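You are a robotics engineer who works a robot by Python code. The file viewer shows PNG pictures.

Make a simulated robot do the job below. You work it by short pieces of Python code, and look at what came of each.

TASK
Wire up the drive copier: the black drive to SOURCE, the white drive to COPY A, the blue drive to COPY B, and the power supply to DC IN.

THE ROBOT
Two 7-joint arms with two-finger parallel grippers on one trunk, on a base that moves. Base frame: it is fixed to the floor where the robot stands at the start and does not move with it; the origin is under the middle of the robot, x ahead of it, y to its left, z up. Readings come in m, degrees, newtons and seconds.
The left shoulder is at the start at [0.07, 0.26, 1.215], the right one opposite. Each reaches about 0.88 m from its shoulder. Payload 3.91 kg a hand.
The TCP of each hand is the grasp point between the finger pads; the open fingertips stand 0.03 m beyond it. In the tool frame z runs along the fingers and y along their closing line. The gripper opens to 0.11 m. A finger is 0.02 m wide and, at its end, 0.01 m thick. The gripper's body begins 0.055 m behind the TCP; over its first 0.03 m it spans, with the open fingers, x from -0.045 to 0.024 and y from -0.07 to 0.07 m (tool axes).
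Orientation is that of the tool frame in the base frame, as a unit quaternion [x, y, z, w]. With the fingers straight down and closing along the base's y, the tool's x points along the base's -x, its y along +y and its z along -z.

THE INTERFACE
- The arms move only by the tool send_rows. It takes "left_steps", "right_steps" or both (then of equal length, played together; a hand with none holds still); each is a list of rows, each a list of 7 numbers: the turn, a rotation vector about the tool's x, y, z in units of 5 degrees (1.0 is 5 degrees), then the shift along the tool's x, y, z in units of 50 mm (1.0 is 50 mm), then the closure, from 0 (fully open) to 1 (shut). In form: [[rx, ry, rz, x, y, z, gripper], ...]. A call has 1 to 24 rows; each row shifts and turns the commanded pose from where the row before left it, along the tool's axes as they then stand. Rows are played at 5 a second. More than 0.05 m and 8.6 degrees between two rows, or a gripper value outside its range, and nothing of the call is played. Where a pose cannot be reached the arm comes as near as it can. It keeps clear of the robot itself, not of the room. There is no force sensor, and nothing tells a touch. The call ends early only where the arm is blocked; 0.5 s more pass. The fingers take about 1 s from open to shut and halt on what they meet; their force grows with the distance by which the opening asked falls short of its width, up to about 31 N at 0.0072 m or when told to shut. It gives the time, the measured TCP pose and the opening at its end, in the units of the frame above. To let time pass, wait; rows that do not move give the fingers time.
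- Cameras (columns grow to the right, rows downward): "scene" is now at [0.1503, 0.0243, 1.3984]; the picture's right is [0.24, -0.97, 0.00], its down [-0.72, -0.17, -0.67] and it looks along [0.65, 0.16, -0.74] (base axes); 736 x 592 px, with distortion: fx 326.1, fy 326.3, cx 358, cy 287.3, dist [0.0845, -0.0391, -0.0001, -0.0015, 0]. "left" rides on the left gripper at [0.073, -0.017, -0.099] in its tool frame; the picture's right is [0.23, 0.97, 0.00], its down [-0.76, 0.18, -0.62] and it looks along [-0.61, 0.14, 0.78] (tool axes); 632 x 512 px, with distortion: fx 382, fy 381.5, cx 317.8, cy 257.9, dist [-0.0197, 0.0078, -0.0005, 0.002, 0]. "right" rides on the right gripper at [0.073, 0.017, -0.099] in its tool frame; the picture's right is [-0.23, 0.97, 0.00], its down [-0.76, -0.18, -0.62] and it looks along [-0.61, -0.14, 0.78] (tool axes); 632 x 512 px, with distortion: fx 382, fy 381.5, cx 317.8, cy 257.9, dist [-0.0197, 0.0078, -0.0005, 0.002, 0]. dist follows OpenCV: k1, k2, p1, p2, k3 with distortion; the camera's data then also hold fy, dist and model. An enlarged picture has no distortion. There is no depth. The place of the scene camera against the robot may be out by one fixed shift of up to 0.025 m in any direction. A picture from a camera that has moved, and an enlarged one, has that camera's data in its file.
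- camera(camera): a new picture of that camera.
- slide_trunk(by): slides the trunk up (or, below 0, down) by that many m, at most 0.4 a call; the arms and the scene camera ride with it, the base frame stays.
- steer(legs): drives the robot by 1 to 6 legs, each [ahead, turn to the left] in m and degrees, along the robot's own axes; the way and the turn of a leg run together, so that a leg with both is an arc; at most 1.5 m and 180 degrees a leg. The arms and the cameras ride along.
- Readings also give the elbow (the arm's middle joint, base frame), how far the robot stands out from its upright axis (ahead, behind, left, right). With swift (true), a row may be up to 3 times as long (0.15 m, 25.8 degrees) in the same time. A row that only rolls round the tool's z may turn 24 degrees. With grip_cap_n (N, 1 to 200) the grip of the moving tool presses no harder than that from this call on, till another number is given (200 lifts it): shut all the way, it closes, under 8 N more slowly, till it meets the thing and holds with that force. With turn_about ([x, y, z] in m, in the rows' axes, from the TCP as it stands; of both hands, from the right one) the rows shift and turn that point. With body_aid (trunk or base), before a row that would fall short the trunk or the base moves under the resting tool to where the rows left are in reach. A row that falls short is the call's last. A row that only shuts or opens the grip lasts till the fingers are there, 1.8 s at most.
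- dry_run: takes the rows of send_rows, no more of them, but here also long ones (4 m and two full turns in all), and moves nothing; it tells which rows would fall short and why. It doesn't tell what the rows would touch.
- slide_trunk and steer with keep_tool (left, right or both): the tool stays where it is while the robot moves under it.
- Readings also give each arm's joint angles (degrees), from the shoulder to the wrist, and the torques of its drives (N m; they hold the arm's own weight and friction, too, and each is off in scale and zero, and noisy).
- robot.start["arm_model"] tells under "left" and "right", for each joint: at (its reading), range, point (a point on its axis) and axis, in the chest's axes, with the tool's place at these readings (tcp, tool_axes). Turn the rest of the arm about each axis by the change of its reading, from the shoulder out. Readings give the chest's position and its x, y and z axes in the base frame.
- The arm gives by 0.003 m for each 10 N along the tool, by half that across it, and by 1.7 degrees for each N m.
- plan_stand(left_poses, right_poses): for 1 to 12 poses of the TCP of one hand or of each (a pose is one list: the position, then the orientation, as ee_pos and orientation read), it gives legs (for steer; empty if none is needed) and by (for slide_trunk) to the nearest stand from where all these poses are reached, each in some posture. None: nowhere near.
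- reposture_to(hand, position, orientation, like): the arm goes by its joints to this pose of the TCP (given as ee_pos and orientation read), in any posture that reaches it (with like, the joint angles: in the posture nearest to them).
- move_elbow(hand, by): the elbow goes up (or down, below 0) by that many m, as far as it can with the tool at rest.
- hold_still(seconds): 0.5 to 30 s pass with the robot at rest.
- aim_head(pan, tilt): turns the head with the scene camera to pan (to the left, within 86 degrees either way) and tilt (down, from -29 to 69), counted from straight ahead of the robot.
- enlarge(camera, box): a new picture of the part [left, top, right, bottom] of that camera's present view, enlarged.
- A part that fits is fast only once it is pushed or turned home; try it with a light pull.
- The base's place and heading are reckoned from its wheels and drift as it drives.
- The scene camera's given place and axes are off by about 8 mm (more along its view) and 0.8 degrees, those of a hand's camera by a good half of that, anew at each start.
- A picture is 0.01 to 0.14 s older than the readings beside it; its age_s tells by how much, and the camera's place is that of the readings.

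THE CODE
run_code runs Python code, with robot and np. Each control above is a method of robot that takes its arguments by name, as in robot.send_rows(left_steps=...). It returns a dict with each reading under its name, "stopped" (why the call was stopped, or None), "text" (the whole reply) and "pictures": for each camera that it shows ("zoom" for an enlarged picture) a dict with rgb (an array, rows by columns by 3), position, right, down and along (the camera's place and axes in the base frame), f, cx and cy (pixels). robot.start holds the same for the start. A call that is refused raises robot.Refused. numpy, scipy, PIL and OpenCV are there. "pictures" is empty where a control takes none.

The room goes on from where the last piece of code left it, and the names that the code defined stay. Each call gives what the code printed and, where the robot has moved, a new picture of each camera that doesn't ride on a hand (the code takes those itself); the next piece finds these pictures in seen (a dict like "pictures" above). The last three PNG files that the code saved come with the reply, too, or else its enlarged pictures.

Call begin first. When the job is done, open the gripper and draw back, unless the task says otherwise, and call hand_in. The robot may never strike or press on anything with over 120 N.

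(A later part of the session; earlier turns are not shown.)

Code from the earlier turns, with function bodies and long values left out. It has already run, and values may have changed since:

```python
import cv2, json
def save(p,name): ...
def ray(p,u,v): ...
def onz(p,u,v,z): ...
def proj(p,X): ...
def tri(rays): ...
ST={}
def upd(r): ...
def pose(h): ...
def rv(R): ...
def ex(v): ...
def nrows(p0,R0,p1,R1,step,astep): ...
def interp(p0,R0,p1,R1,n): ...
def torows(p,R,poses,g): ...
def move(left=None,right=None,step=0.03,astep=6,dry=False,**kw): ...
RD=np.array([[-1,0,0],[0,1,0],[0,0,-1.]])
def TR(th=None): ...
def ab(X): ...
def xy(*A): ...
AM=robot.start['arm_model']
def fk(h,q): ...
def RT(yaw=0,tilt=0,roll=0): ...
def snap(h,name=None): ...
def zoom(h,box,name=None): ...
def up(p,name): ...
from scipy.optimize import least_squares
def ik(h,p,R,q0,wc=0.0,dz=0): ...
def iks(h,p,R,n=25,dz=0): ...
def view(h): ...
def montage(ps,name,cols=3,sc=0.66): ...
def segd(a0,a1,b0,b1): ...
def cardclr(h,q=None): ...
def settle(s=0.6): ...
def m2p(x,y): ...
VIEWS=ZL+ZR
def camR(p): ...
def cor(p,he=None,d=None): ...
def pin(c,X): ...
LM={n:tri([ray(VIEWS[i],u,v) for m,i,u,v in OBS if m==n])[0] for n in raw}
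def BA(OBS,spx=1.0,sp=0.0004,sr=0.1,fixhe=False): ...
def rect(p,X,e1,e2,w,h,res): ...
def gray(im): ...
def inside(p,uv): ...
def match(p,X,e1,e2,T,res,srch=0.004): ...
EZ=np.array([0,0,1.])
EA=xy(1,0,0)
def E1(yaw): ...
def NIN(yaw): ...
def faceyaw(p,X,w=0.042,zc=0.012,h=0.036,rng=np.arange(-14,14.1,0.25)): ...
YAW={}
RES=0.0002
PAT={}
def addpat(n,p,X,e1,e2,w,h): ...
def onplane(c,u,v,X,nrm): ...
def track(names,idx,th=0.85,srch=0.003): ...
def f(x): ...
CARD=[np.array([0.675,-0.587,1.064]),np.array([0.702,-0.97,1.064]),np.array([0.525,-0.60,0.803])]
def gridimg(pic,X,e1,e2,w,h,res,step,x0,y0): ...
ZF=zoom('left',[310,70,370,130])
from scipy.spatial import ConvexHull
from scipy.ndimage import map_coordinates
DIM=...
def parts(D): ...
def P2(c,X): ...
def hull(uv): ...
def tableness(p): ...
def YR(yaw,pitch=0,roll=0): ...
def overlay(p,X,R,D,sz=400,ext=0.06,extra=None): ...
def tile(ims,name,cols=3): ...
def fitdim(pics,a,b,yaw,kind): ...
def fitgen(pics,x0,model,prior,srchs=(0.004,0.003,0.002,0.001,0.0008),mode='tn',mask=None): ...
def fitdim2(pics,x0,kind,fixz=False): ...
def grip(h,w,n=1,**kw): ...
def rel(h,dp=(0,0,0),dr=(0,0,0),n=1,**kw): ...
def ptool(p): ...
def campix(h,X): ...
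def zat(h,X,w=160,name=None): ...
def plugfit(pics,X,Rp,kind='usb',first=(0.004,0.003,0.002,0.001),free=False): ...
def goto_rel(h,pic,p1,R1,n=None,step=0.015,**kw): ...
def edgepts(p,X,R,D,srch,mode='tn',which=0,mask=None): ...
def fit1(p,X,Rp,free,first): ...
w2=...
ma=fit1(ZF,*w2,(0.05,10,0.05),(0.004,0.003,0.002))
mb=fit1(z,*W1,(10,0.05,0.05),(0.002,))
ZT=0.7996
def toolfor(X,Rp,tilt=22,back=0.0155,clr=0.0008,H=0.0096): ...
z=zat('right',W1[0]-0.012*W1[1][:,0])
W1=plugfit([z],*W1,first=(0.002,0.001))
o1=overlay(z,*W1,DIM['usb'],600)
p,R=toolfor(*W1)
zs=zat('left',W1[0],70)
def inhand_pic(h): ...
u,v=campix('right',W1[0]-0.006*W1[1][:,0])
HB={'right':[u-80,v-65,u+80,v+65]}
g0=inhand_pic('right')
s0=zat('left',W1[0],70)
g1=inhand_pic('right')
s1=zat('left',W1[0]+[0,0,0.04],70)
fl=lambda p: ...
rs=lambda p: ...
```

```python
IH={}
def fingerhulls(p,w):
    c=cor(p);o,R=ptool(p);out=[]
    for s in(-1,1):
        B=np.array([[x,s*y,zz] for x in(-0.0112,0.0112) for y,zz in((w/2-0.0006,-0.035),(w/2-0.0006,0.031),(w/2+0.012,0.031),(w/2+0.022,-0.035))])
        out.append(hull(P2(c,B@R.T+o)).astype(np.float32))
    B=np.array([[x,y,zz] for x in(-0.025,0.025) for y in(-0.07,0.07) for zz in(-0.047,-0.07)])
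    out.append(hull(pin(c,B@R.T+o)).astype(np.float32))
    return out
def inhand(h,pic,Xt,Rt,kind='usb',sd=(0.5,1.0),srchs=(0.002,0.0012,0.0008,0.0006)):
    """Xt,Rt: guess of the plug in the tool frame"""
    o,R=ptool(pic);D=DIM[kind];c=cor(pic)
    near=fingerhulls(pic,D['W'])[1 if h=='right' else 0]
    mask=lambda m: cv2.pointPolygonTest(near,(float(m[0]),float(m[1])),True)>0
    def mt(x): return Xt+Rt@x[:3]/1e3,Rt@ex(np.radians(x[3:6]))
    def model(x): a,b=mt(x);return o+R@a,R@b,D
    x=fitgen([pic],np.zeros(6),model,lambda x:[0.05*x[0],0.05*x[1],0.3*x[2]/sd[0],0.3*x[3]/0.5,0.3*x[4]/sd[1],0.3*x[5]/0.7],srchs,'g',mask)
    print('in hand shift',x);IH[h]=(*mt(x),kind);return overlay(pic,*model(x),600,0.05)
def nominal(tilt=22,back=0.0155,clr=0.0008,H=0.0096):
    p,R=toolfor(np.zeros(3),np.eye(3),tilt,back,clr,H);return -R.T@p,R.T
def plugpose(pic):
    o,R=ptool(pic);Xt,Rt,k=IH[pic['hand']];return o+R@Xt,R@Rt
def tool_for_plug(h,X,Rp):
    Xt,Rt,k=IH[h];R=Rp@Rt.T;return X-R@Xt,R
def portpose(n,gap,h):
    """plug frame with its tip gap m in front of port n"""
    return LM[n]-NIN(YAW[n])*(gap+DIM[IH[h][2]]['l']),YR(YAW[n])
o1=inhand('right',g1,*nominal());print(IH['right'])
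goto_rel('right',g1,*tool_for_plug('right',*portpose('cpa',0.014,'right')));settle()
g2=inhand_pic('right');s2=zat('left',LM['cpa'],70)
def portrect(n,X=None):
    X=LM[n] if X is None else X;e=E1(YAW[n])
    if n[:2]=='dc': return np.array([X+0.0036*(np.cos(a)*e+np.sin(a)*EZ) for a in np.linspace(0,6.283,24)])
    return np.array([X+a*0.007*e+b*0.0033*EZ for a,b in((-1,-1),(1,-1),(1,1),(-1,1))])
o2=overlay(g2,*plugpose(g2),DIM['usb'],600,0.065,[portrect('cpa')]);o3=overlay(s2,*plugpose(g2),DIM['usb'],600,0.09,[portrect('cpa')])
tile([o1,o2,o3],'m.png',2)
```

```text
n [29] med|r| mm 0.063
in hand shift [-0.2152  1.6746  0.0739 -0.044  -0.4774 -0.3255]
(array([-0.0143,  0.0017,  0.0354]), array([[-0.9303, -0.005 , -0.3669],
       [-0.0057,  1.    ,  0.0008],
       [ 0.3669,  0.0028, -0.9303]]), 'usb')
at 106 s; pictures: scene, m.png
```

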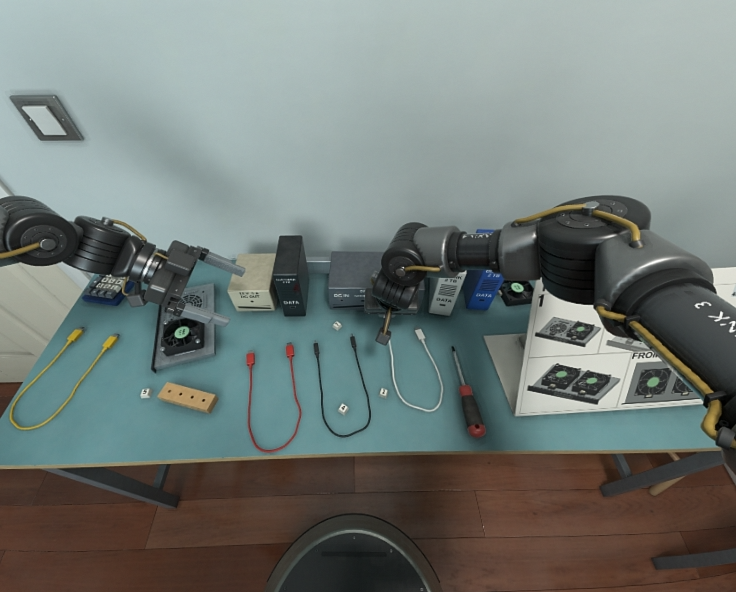

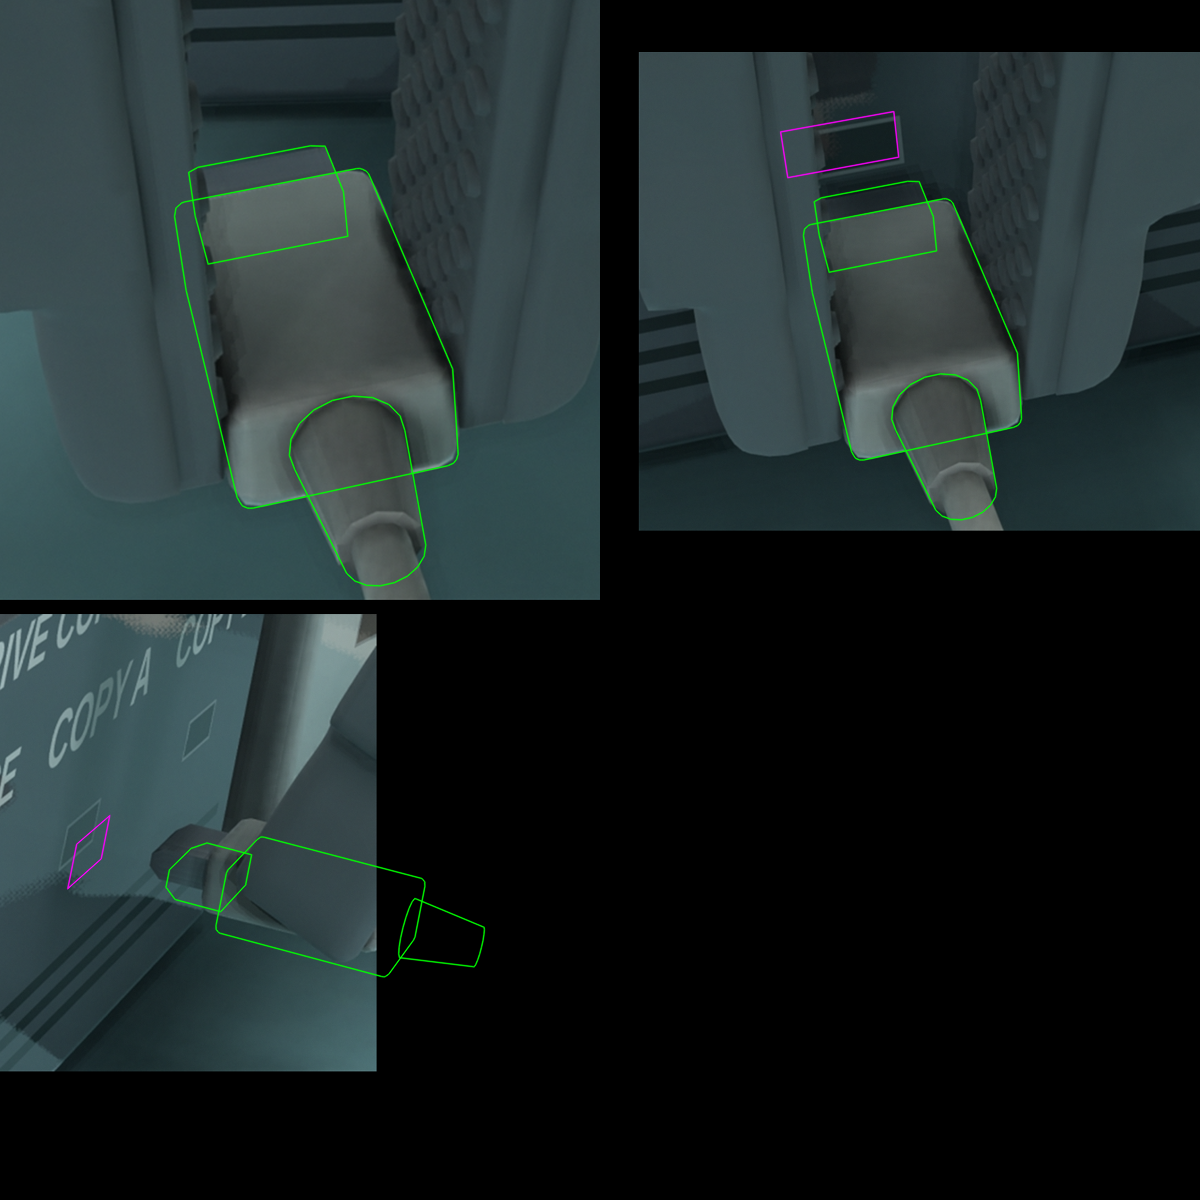

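```python
def hp(g,m=None):
    m=np.ones_like(g) if m is None else m.astype(np.float32)
    return (cv2.GaussianBlur(g*m,(0,0),0.8)/(cv2.GaussianBlur(m,(0,0),0.8)+1e-6)-cv2.GaussianBlur(g*m,(0,0),6)/(cv2.GaussianBlur(m,(0,0),6)+1e-6))*m
def occl(pic):
    h=pic['hand'];Hh,Ww=pic['rgb'].shape[:2];M=np.zeros((Hh,Ww),np.uint8);c=cor(pic)
    if h in IH:
        X,R=plugpose(pic);D=DIM[IH[h][2]];o,Rt=ptool(pic);dy=IH[h][0][1]
        for q in parts(D): cv2.fillConvexPoly(M,np.round(hull(P2(c,q@R.T+X))).astype(np.int32),1)
        p2=dict(pic);w=D['W']
        for s in(-1,1):
            B=np.array([[x,s*y+dy,zz] for x in(-0.0115,0.0115) for y,zz in((w/2-0.0005,-0.045),(w/2-0.0005,0.031),(w/2+0.012,0.031),(w/2+0.024,-0.045))])
            cv2.fillConvexPoly(M,np.round(hull(P2(c,B@Rt.T+o))).astype(np.int32),1)
    return cv2.dilate(M,np.ones((5,5),np.uint8))
def portmatch(pic,n,srch=0.003,X=None):
    X=LM[n] if X is None else X
    e1,e2,T=PAT[n];e1=E1(YAW[n]);h,w=T.shape;k=int(srch/RES)
    im,uv=rect(pic,X,e1,e2,(w+2*k)*RES,(h+2*k)*RES,RES)
    m=cv2.remap(1-occl(pic),uv[...,0],uv[...,1],cv2.INTER_NEAREST)>0
    G=hp(gray(im),m);Th=hp(T);mf=m.astype(np.float32)
    num=cv2.matchTemplate(G,Th,cv2.TM_CCORR);d1=cv2.matchTemplate(G*G,np.ones_like(Th),cv2.TM_CCORR);d2=cv2.matchTemplate(mf,Th*Th,cv2.TM_CCORR)
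    M=num/np.sqrt(np.maximum(d1*d2,1e-3));j,i=np.unravel_index(M[1:-1,1:-1].argmax(),(2*k-1,2*k-1));j+=1;i+=1
    di=.5*(M[j,i-1]-M[j,i+1])/(M[j,i-1]-2*M[j,i]+M[j,i+1]);dj=.5*(M[j-1,i]-M[j+1,i])/(M[j-1,i]-2*M[j,i]+M[j+1,i])
    return X+(i+di-k)*RES*e1+(j+dj-k)*RES*e2,M[j,i]
def status(h,n,srch=0.003):
    pic=inhand_pic(h);Xp,sc=portmatch(pic,n,srch);X,R=plugpose(pic);F=YR(YAW[n]);tip=X+R[:,0]*DIM[IH[h][2]]['l']
    e=F.T@(tip-Xp);a=np.degrees(rv(F.T@R))
    print(n,'score %.2f'%sc,'port seen off',F.T@(Xp-LM[n])*1e3,'tip-port mm',e*1e3,'ang',a)
    return pic,Xp,e,overlay(pic,X,R,DIM[IH[h][2]],600,0.06,[portrect(n,Xp)])
def align(h,n,gap,pic,Xp,off=(0,0),**kw):
    X,R=portpose(n,gap,h);return goto_rel(h,pic,*tool_for_plug(h,X+Xp-LM[n]+R[:,1]*off[0]+EZ*off[1],R),**kw)
pic,Xp,e,o1=status('right','cpa')
align('right','cpa',0.005,pic,Xp,n=2);settle()
pic,Xp,e,o2=status('right','cpa')
s2=zat('left',LM['cpa']-0.01*EA,55)
tile([o1,o2],'m.png',2);up(s2,'l.png')
```

```text
cpa score 0.89 port seen off [-0.     -0.438  -0.8706] tip-port mm [-13.9665  -0.3177   1.6402] ang [-0.1702 -0.2402  0.142 ]
Traceback (most recent call last):
  File "code36", line 33, in <module>
    align('right','cpa',0.005,pic,Xp,n=2);settle()
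    ~~~~~^^^^^^^^^^^^^^^^^^^^^^^^^^^^^^^^
TypeError: align() got multiple values for argument 'n'
at 106 s; pictures: 180_zoom.png
```

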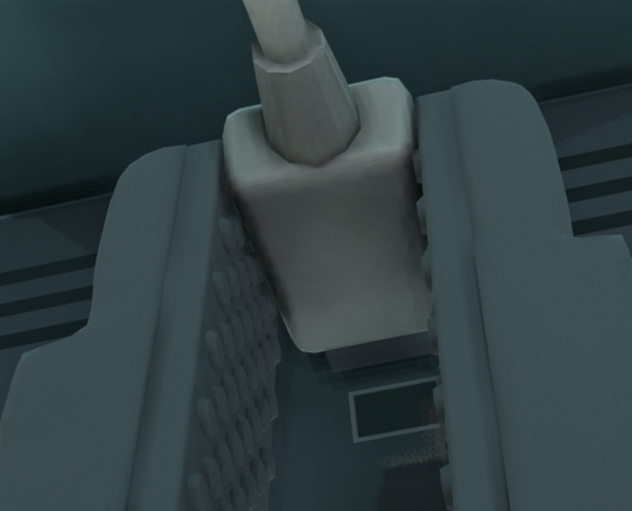

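```python
def align(h,port,gap,pic,Xp,off=(0,0),**kw):
    X,R=portpose(port,gap,h);return goto_rel(h,pic,*tool_for_plug(h,X+Xp-LM[port]+R[:,1]*off[0]+EZ*off[1],R),**kw)
align('right','cpa',0.005,pic,Xp,n=2);settle()
pic,Xp,e,o2=status('right','cpa')
s2=zat('left',LM['cpa']-0.01*EA,60)
def side(s,pic,n,Xp,sz=600):
    """side view with the model shifted so that the port matches"""
    h=pic['hand'];X,R=plugpose(pic);e1,e2,T=PAT[n]
    c=cor(s);best=None;pr=portrect(n,Xp);pts=np.concatenate([a+(b-a)*np.linspace(0,1,12)[:,None] for a,b in zip(pr,np.roll(pr,-1,0))])
    g=gray(np.asarray(s['rgb']).astype(np.uint8));g=cv2.GaussianBlur(g,(0,0),0.8)-cv2.GaussianBlur(g,(0,0),2.5);U=pin(c,pts)
    sc=c['f']/((Xp-c['position'])@c['along']);k=int(0.005*sc);rr=np.arange(-k,k+.1,0.5)
    M=np.array([[np.clip(map_coordinates(g,(U+[i,j]).T[::-1],order=1),-2,2).mean() for i in rr] for j in rr]);j,i=np.unravel_index(M.argmax(),M.shape)
    s=dict(s);s['cx']+=rr[i];s['cy']+=rr[j];print('side shift mm',rr[i]/sc*1e3,rr[j]/sc*1e3)
    return overlay(s,X+R[:,0]*0.016,R,dict(DIM[IH[h][2]],L=1e-3,W=1e-3,H=1e-3,r=1e-4,l=3e-3,w=1e-4,h=1e-4),sz,0.045,[pr]+[hull3(q@R.T+X,cor(s)) for q in parts(DIM[IH[h][2]])[:2]])
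def hull3(P,c): return P[ConvexHull(pin(c,P)).vertices]
tile([o2,side(s2,pic,'cpa',Xp)],'m.png',2);up(s2,'l.png')
```

```text
cpa score 0.79 port seen off [ 0.     -0.5705  0.0181] tip-port mm [-5.5071 -0.6037 -0.0243] ang [-0.0988 -0.2573  0.1038]
side shift mm 1.6870006658330001 2.268725033361621
at 107 s; pictures: scene, m.png, l.png
```

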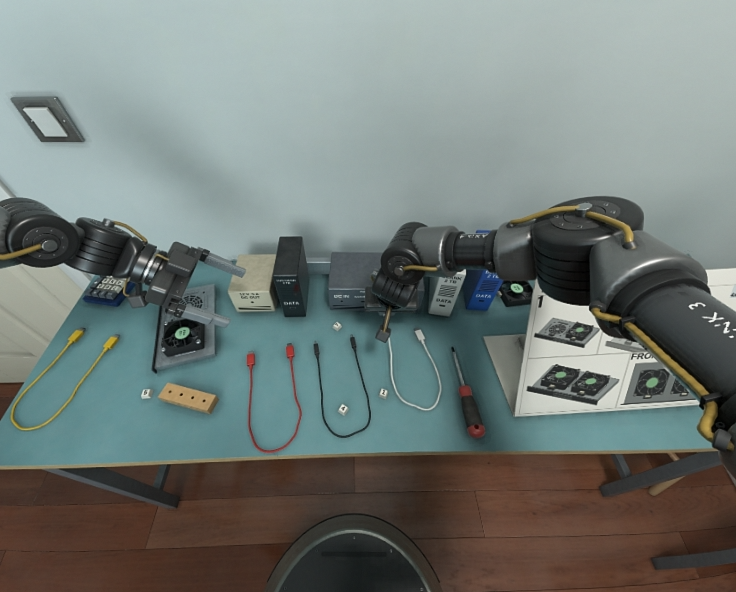

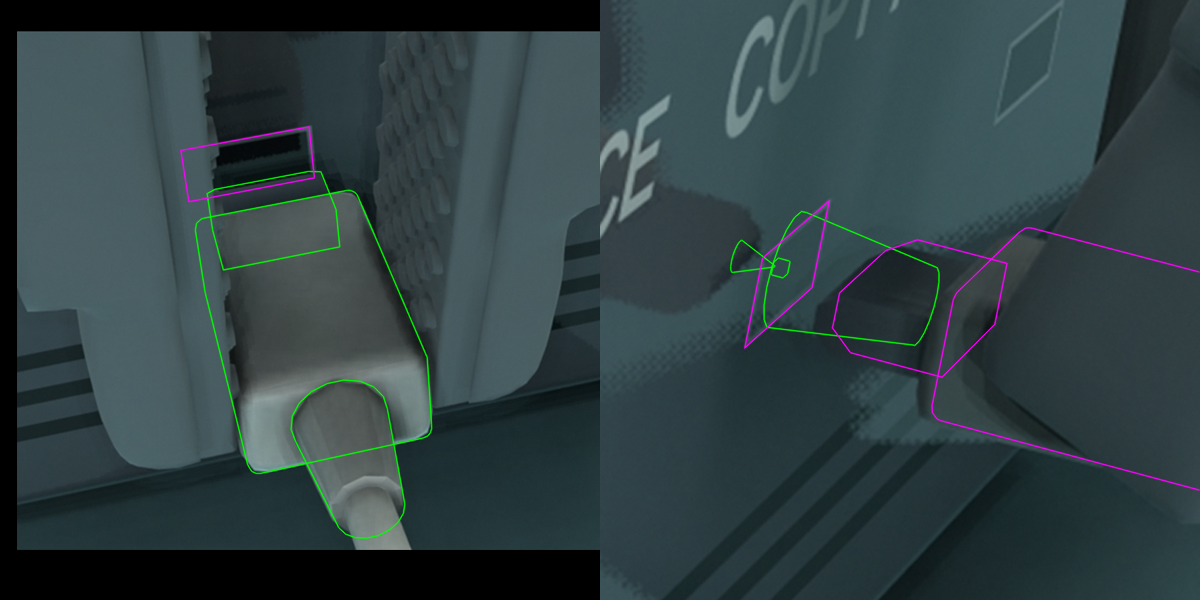

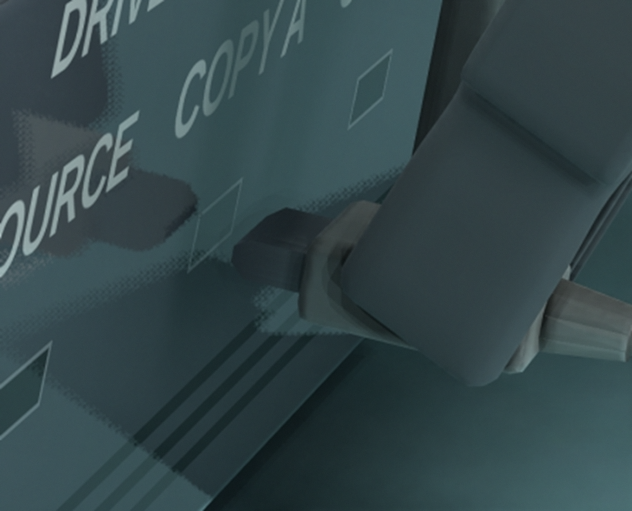

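```python
def tq(h): return np.array(ST[h+'_joint torques'])
t0=tq('right');N=NIN(YAW['cpa']);Lf=YR(YAW['cpa'])[:,1]
rel('right',0.0006*Lf+0.0004*EZ+0.001*N);
rel('right',0.007*N,n=4);settle()
print(tq('right')-t0)
pic,Xp,e,o2=status('right','cpa')
s2=zat('left',LM['cpa']-0.01*EA,60)
tile([o2,cv2.resize(np.ascontiguousarray(fl(s2)),(740,600))[:,70:670]],'m.png',2)
```

```text
[ 1.11  0.52 -0.03 -0.76  0.47 -0.46  0.  ]
cpa score 0.41 port seen off [0.     0.2147 0.2221] tip-port mm [ 1.2916  0.1256 -0.1343] ang [-0.2163  0.0031 -0.1877]
at 109 s; pictures: scene, m.png
```

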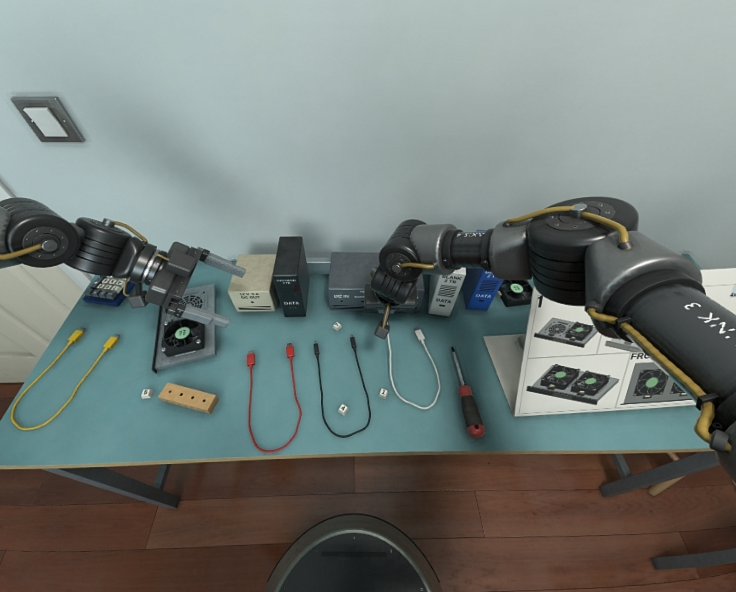

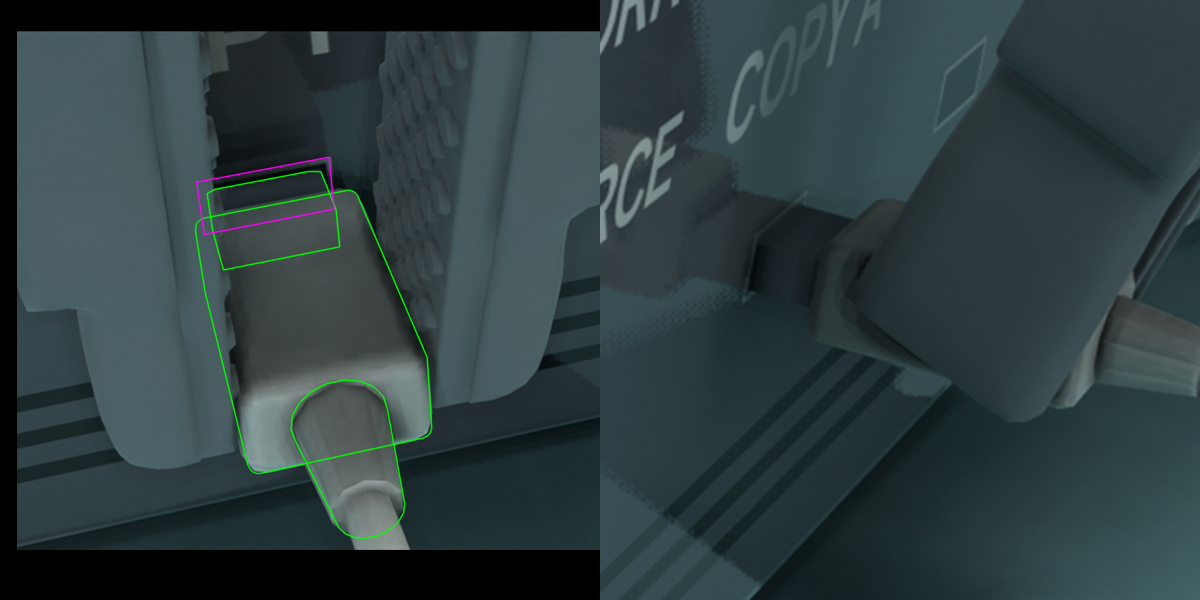

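```python
def jac(h):
    q=np.array(ST[h+'_joint angles']);p0,R0,_=fk(h,q);X=p0+0.025*R0[:,2];J=[]
    for i in range(7):
        d=np.zeros(7);d[i]=0.01;p,R,_=fk(h,q+d);J.append((p+0.025*R[:,2]-X)/np.radians(0.01))
    return np.array(J)
def force(h,t0,F):
    W=np.array([1,1,1.5,1.5,4,4,4.]);return F.T@np.linalg.lstsq(jac(h)*W[:,None],(tq(h)-t0)*W,rcond=None)[0]
t0=tq('right');F=YR(YAW['cpa']);ims=[]
def crop(s): return cv2.resize(np.ascontiguousarray(fl(s)),(632,512))
for d in (0.003,0.003,0.002,0.002):
    rel('right',d*N,n=2);settle(0.5);pic=inhand_pic('right');X,R=plugpose(pic)
    print('shoulder gap',F.T@(X-LM['cpa'])*1e3,'force',force('right',t0,F));ims.append(crop(zat('left',LM['cpa']-0.01*EA,60)))
tile(ims,'m.png',2);tile([overlay(pic,X,R,DIM['usb'],600,0.06,[portrect('cpa')])],'r.png',1)
```

```text
shoulder gap [-7.0621  0.3048  0.7103] force [ 3.0791  0.6607 -0.2505]
shoulder gap [-5.0982  0.4059 -0.6539] force [ 6.4017 -0.1637 -0.0841]
shoulder gap [-1.9578  1.5575  0.2199] force [ 5.412  -0.4135 -0.163 ]
shoulder gap [-0.7116  0.539  -0.0131] force [ 5.4662 -0.2988  0.057 ]
at 114 s; pictures: scene, m.png, r.png
```

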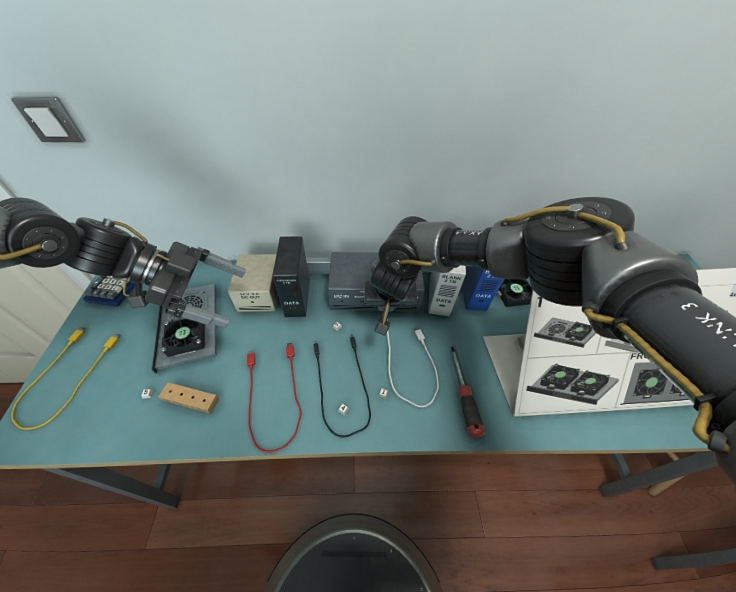

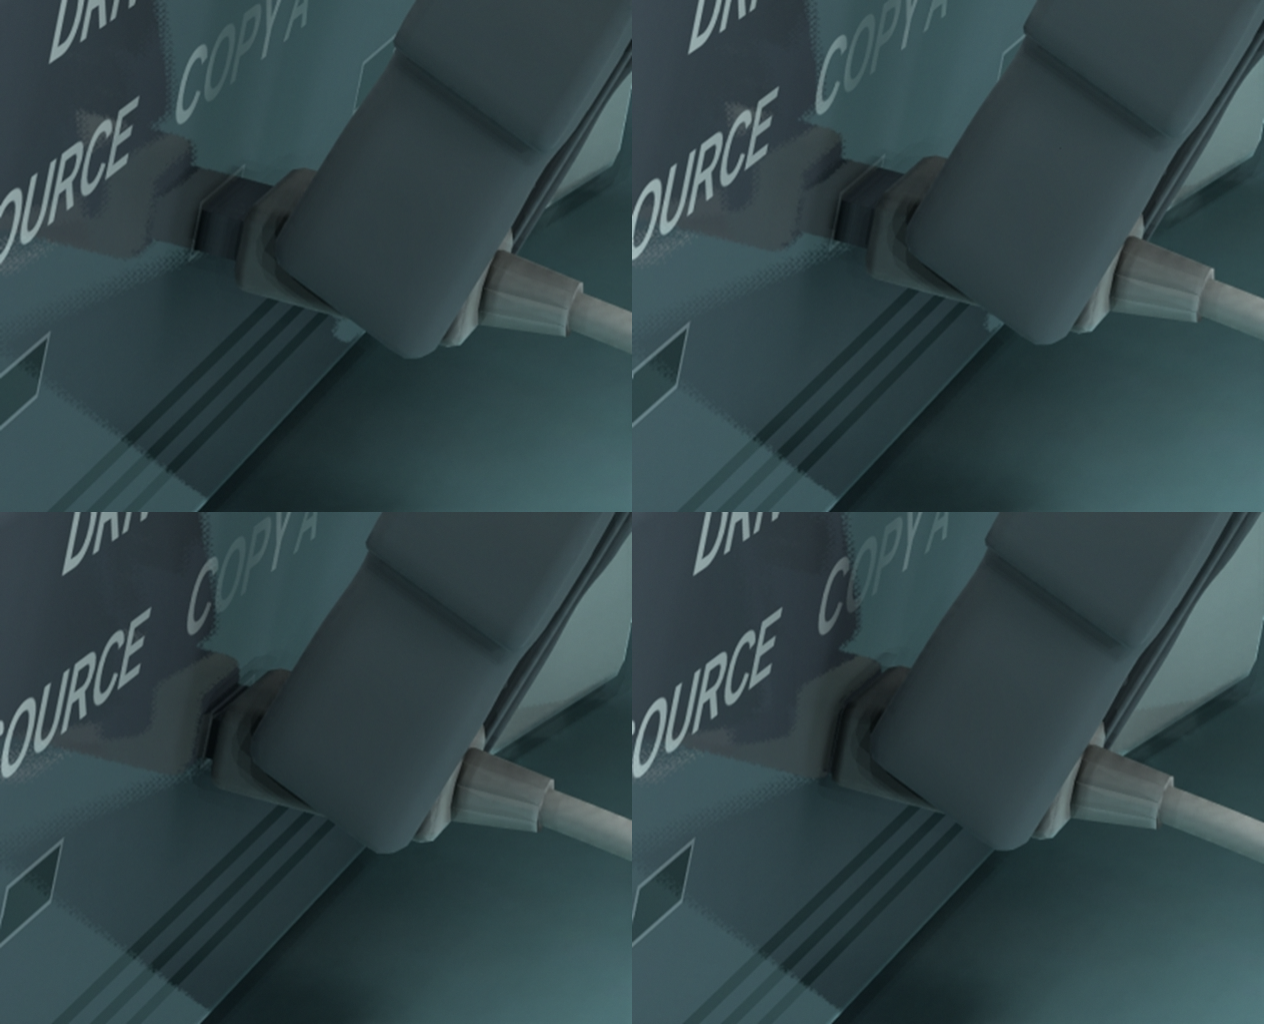

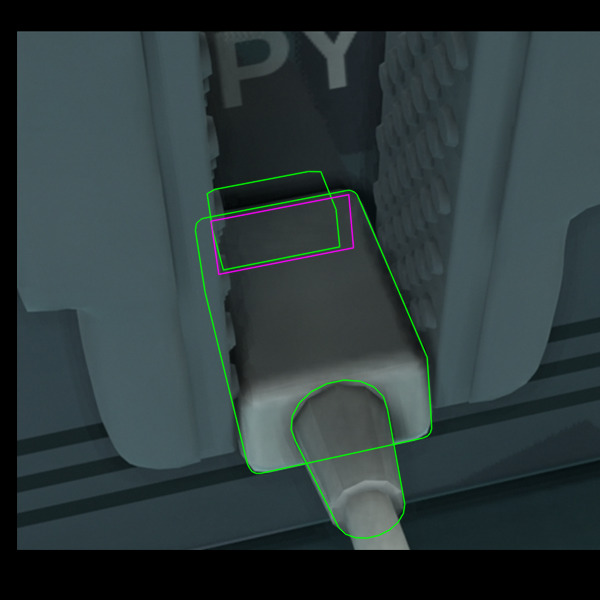

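```python
ims=[]
for d in (0.0015,0.0015,0.0015,0.0015):
    rel('right',d*N,n=2);settle(0.5);pic=inhand_pic('right');X,R=plugpose(pic);f=force('right',t0,F)
    print('shoulder gap',F.T@(X-LM['cpa'])*1e3,'force',f);ims.append(crop(zat('left',LM['cpa']-0.005*EA,50)))
    if f[0]>14: break
tile(ims,'m.png',2);tile([overlay(pic,X,R,DIM['usb'],600,0.06,[portrect('cpa')])],'r.png',1)
```

```text
shoulder gap [-0.649   0.5105  0.2705] force [ 9.7492 -0.0176 -0.8633]
shoulder gap [-1.0651 -0.6908 -0.3358] force [12.2388  0.205  -1.1773]
shoulder gap [ 0.0382  1.0932 -1.7223] force [16.1532  0.7222 -3.7057]
at 117 s; pictures: scene, m.png, r.png
```

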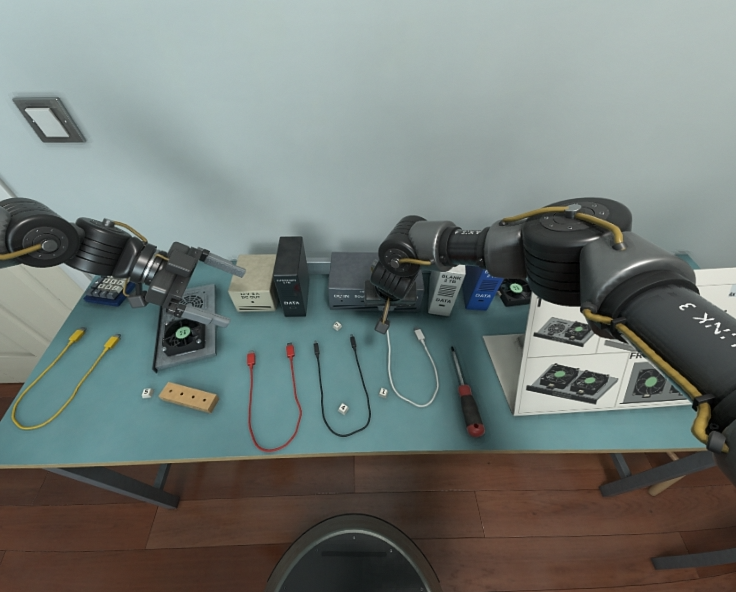

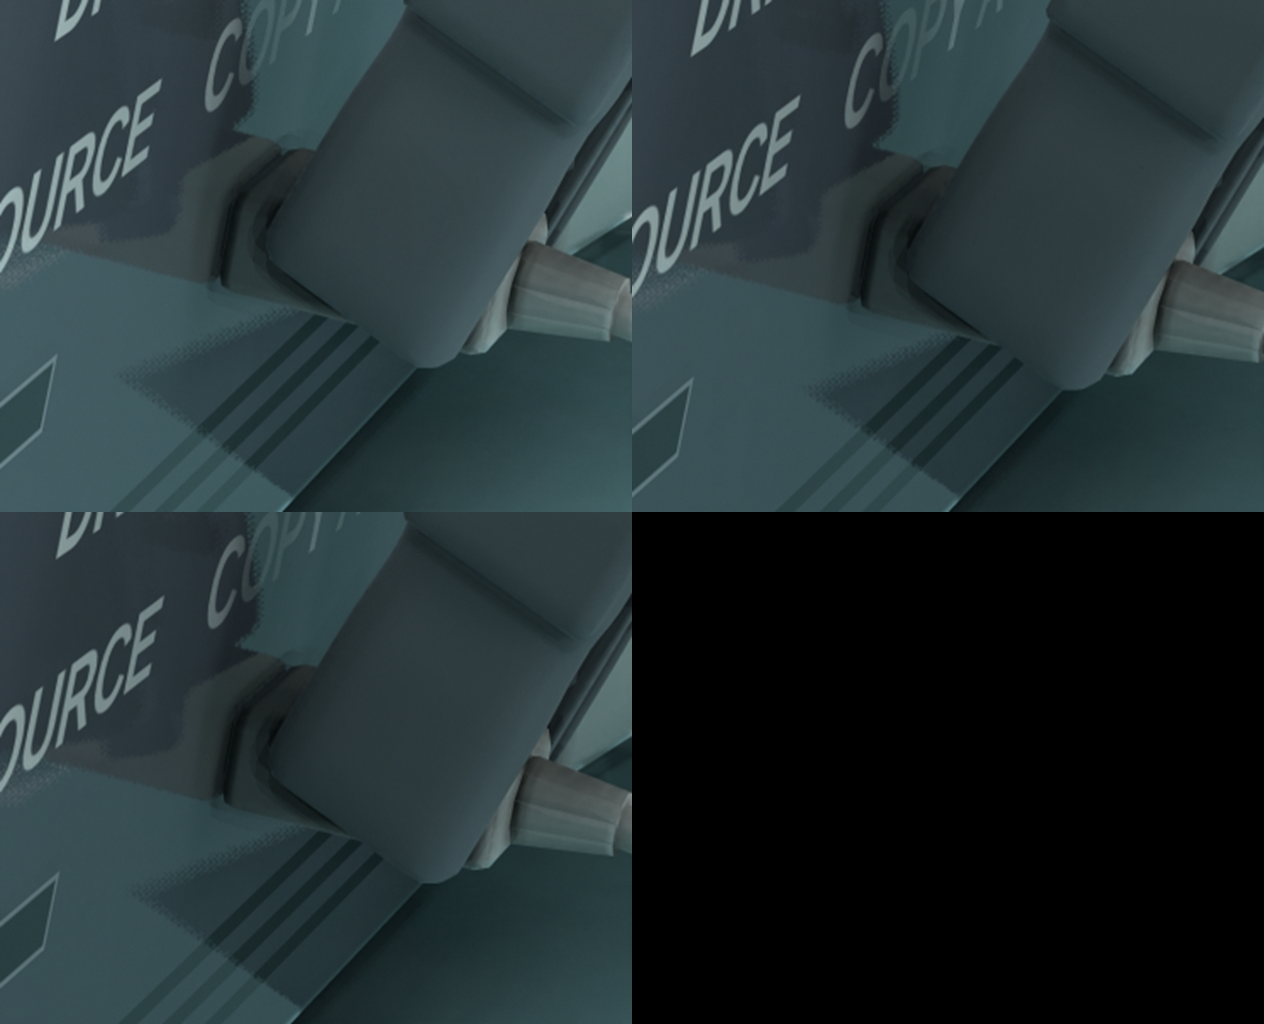

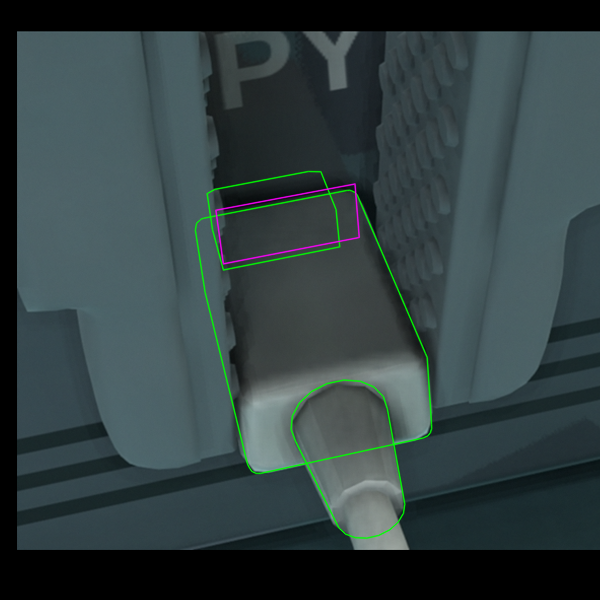

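```python
ims=[]
for d in (-0.005,-0.002,-0.0012):
    rel('right',d*N,n=2);settle(0.5);f=force('right',t0,F);print(d,'force',f);ims.append(crop(zat('left',LM['cpa']-0.005*EA,50)))
tile(ims,'m.png',2)
```

```text
-0.005 force [ 6.08    0.2439 -2.6794]
-0.002 force [ 1.5417 -0.4509 -0.3376]
-0.0012 force [-0.5576  0.1211  0.5715]
at 120 s; pictures: scene, m.png
```

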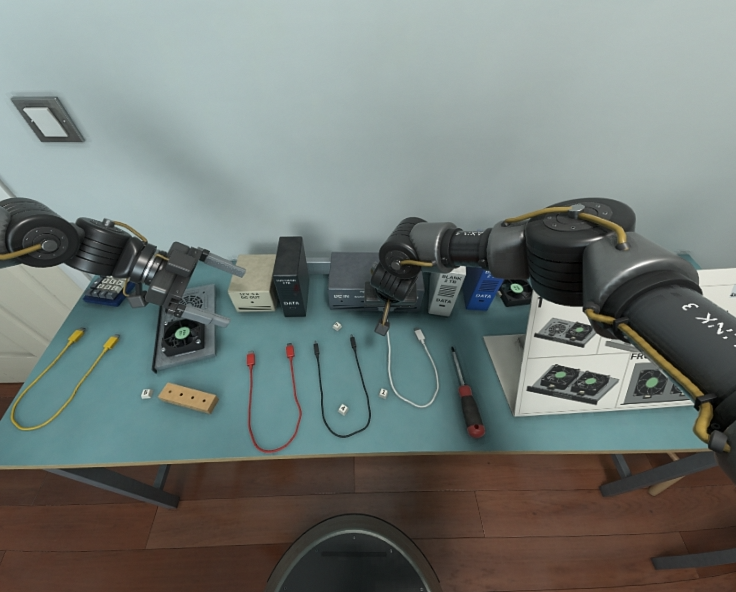

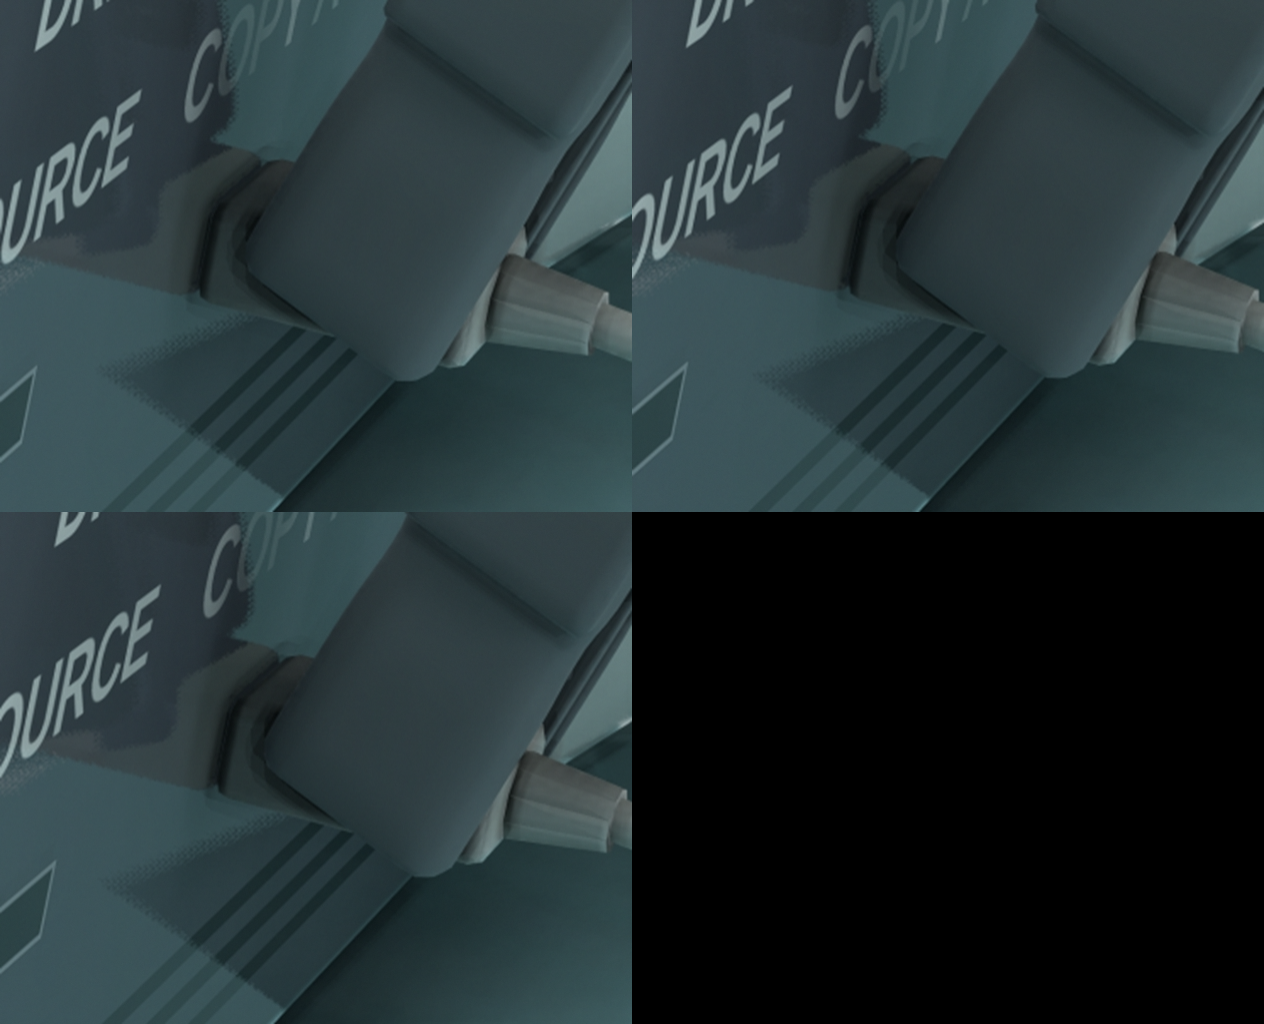

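```python
ims=[]
for d in (-0.0015,0.006,-0.003):
    rel('right',d*N,n=2);settle(0.5);f=force('right',t0,F);print(d,'force',f);ims.append(crop(zat('left',LM['cpa']-0.005*EA,50)))
grip('right',0.036)
rel('right',-0.01*N+0.01*EZ,n=2);rel('right',-0.03*N+0.04*EZ,n=3);settle()
ims.append(crop(zat('left',LM['cpa']-0.01*EA,60)))
tile(ims,'m.png',2)
P=snap('right');up(P,'r.png')
```

```text
-0.0015 force [-5.5221 -0.4357  0.8766]
0.006 force [ 5.6844 -0.3657 -1.376 ]
-0.003 force [ 0.6685  0.7064 -2.759 ]
right width 0.036
at 127 s; pictures: scene, m.png, r.png
```

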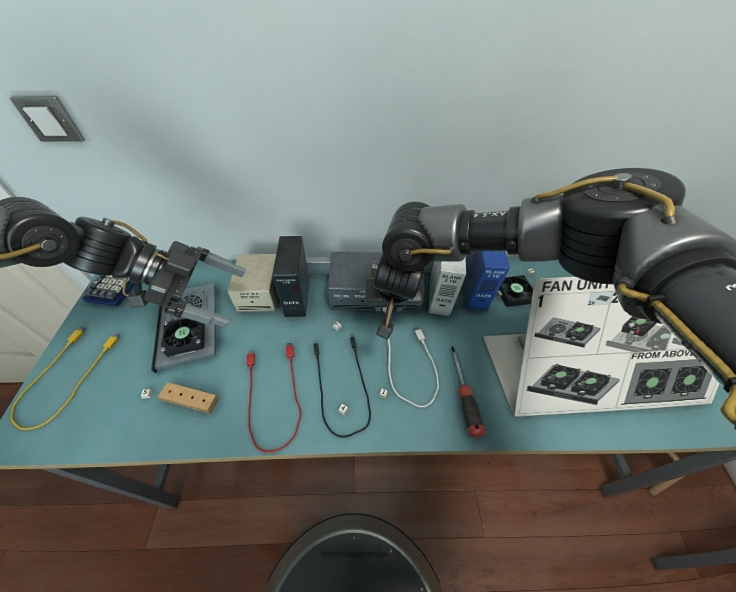

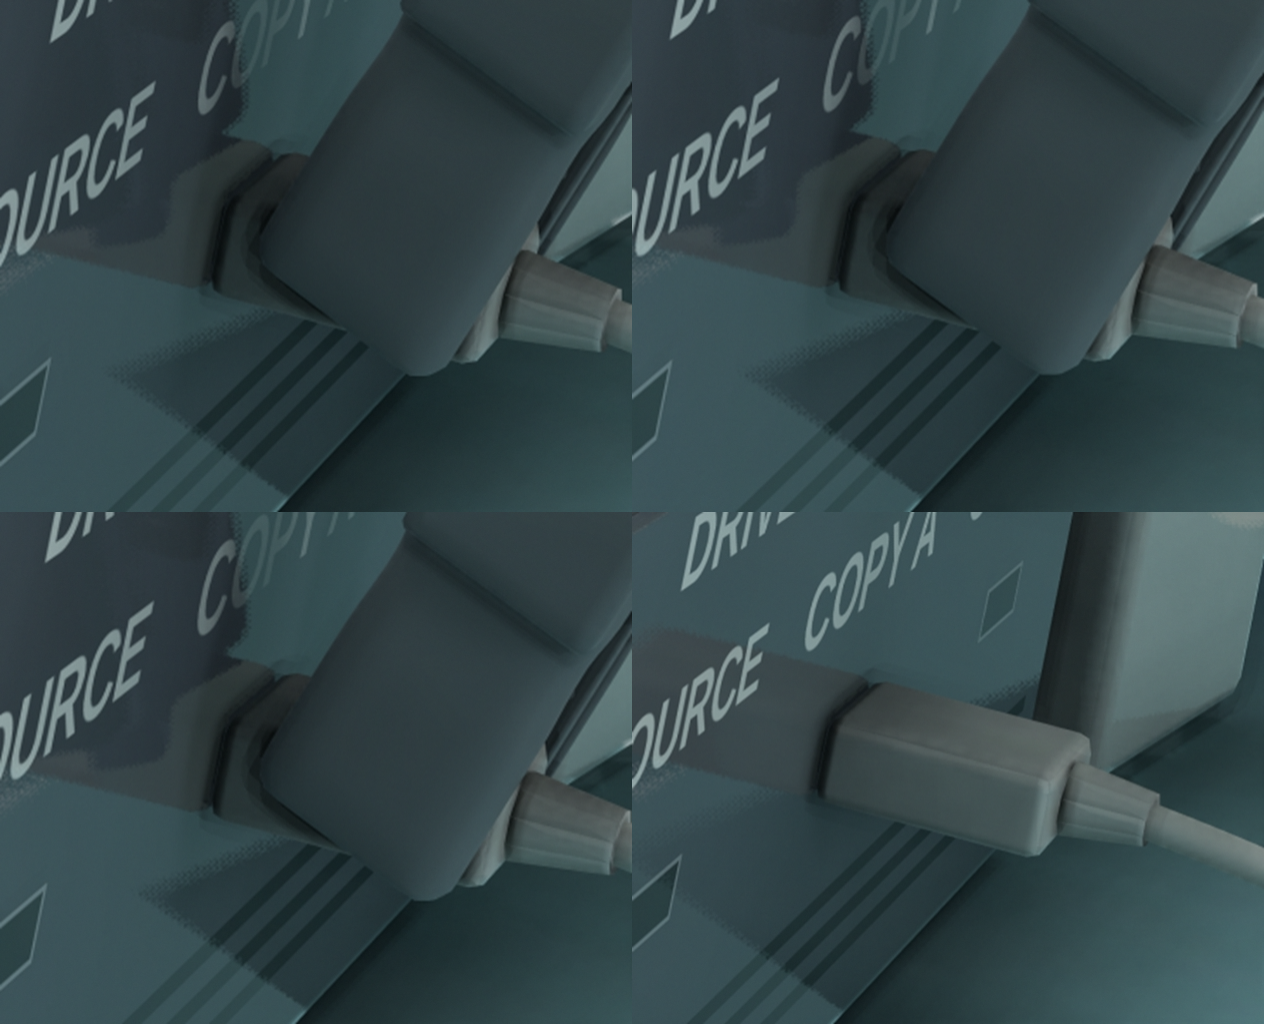

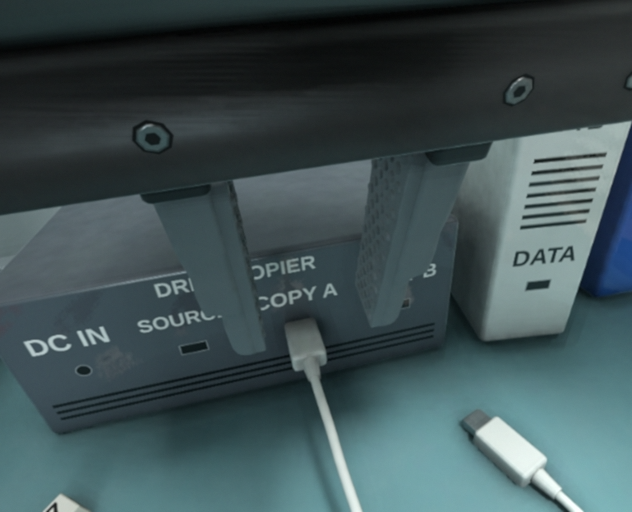

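```python
def iknear(h,p,R,q0):
    rg=np.array(AM[h]['range']);q0=np.array(q0,float)
    def f(q):
        p1,R1,_=fk(h,q);return np.r_[(p1-p)*100,rv(R1.T@R)*20,0.0005*(q-q0)]
    s=least_squares(f,np.clip(q0,rg[:,0]+.01,rg[:,1]-.01),bounds=(rg[:,0],rg[:,1]),max_nfev=60);q=s.x
    return q,np.linalg.norm(f(q)[:6]),np.minimum(q-rg[:,0],rg[:,1]-q).min()
def pred(h,poses):
    q=ST[h+'_joint angles']
    for p,R in poses:
        q,e,m=iknear(h,p,R,q);pts=fk(h,q)[2];print(h,np.round(q),'err %.2f'%e,'margin',round(m),'elbow',np.round(ab(pts[3]),2),'j5',np.round(ab(pts[4]),2),'card',cardclr(h,q))
print(ST['right_joint angles'],cardclr('right'))
W2=w2
pred('right',[toolfor(*W2),tool_for_plug('right',*portpose('wht',0.014,'right')),tool_for_plug('right',*portpose('wht',-0.009,'right'))])
```

```text
[80.1, 8.2, -108.4, 81.6, -62.9, -27.5, 162.7] [0.221 0.187 0.243]
right [  70.   24. -111.   84.  -41.  -30.  127.] err 0.00 margin 36 elbow [ 0.54 -0.66  1.2 ] j5 [ 0.64 -0.48  1.08] card [0.195 0.095 0.139]
right [ 68.  26. -97.  82. -60. -36. 150.] err 0.00 margin 22 elbow [ 0.54 -0.67  1.2 ] j5 [ 0.67 -0.49  1.12] card [0.199 0.085 0.121]
right [ 69.  24. -97.  77. -58. -33. 146.] err 0.00 margin 26 elbow [ 0.54 -0.66  1.21] j5 [ 0.69 -0.5   1.12] card [0.198 0.076 0.117]
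at 127 s; pictures: none, as the robot has not moved
```

```python
def ikelb(h,p,R,q0,ez,dz=0):
    rg=np.array(AM[h]['range']);q0=np.array(q0,float)
    def f(q):
        p1,R1,pts=fk(h,q);return np.r_[(p1+[0,0,dz]-p)*100,rv(R1.T@R)*20,(pts[3][2]+dz-ez)*3]
    s=least_squares(f,np.clip(q0,rg[:,0]+.01,rg[:,1]-.01),bounds=(rg[:,0],rg[:,1]),max_nfev=80);q=s.x
    p1,R1,pts=fk(h,q);P=[ab(x+[0,0,dz]) for x in (pts[1],pts[3],pts[4],pts[5],p1)]
    clr=np.round([min(segd(P[i],P[i+1],CARD[0],CARD[j]) for j in(1,2)) for i in range(4)],3)
    print(np.round(q),'err %.2f'%np.linalg.norm(f(q)[:6]),'elbow',np.round(P[1],2),'card',clr);return q
for dz in (0,0.08):
  for ez in (1.2,1.26,1.32):
    print(dz,ez)
    for P in (toolfor(*W2),tool_for_plug('right',*portpose('wht',0.014,'right')),tool_for_plug('right',*portpose('wht',-0.009,'right'))): ikelb('right',*P,[70,24,-100,82,-55,-33,146],ez,dz)
```

```text
0 1.2
[  69.   24. -110.   84.  -41.  -30.  126.] err 0.00 elbow [ 0.54 -0.66  1.2 ] card [0.195 0.097 0.112 0.139]
[ 68.  26. -96.  82. -61. -37. 149.] err 0.00 elbow [ 0.54 -0.67  1.2 ] card [0.198 0.1   0.109 0.121]
[ 68.  25. -94.  77. -59. -34. 144.] err 0.00 elbow [ 0.54 -0.66  1.2 ] card [0.196 0.094 0.105 0.117]
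0 1.26
[  82.   15. -136.   86.  -28.  -23.  143.] err 0.00 elbow [ 0.57 -0.61  1.26] card [0.222 0.117 0.125 0.139]
[  80.   21. -120.   85.  -49.  -27.  162.] err 0.00 elbow [ 0.56 -0.64  1.26] card [0.227 0.121 0.118 0.121]
[  80.   20. -121.   79.  -48.  -23.  159.] err 0.00 elbow [ 0.57 -0.64  1.26] card [0.226 0.117 0.113 0.117]
0 1.32
[  86.   10. -147.   87.  -21.  -21.  150.] err 0.00 elbow [ 0.58 -0.58  1.28] card [0.237 0.126 0.13  0.139]
[  88.   15. -138.   86.  -39.  -20.  172.] err 0.00 elbow [ 0.58 -0.61  1.3 ] card [0.255 0.133 0.12  0.121]
[  89.   12. -142.   81.  -35.  -15.  172.] err 0.00 elbow [ 0.58 -0.59  1.31] card [0.258 0.13  0.116 0.117]
0.08 1.2
[ 54.  21. -97.  69. -35. -32. 106.] err 0.00 elbow [ 0.5  -0.64  1.2 ] card [0.223 0.1   0.105 0.139]
[ 52.  23. -81.  69. -49. -43. 126.] err 0.00 elbow [ 0.5  -0.65  1.2 ] card [0.228 0.09  0.092 0.121]
[ 52.  22. -79.  63. -48. -41. 120.] err 0.00 elbow [ 0.5  -0.64  1.2 ] card [0.224 0.084 0.087 0.117]
0.08 1.26
[  68.   14. -130.   71.  -24.  -22.  131.] err 0.00 elbow [ 0.55 -0.6   1.26] card [0.234 0.118 0.122 0.139]
[  66.   20. -111.   71.  -43.  -30.  147.] err 0.00 elbow [ 0.54 -0.63  1.26] card [0.24  0.114 0.112 0.121]
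[  67.   19. -111.   65.  -42.  -26.  144.] err 0.00 elbow [ 0.54 -0.62  1.26] card [0.238 0.111 0.109 0.117]
0.08 1.32
[  74.    8. -147.   71.  -17.  -18.  144.] err 0.00 elbow [ 0.56 -0.57  1.29] card [0.249 0.129 0.13  0.139]
[  79.    9. -145.   73.  -29.  -18.  171.] err 0.00 elbow [ 0.57 -0.57  1.32] card [0.275 0.135 0.121 0.121]
[  79.    8. -147.   68.  -28.  -13.  170.] err 0.00 elbow [ 0.57 -0.56  1.32] card [0.274 0.131 0.116 0.117]
at 127 s; pictures: none, as the robot has not moved
```

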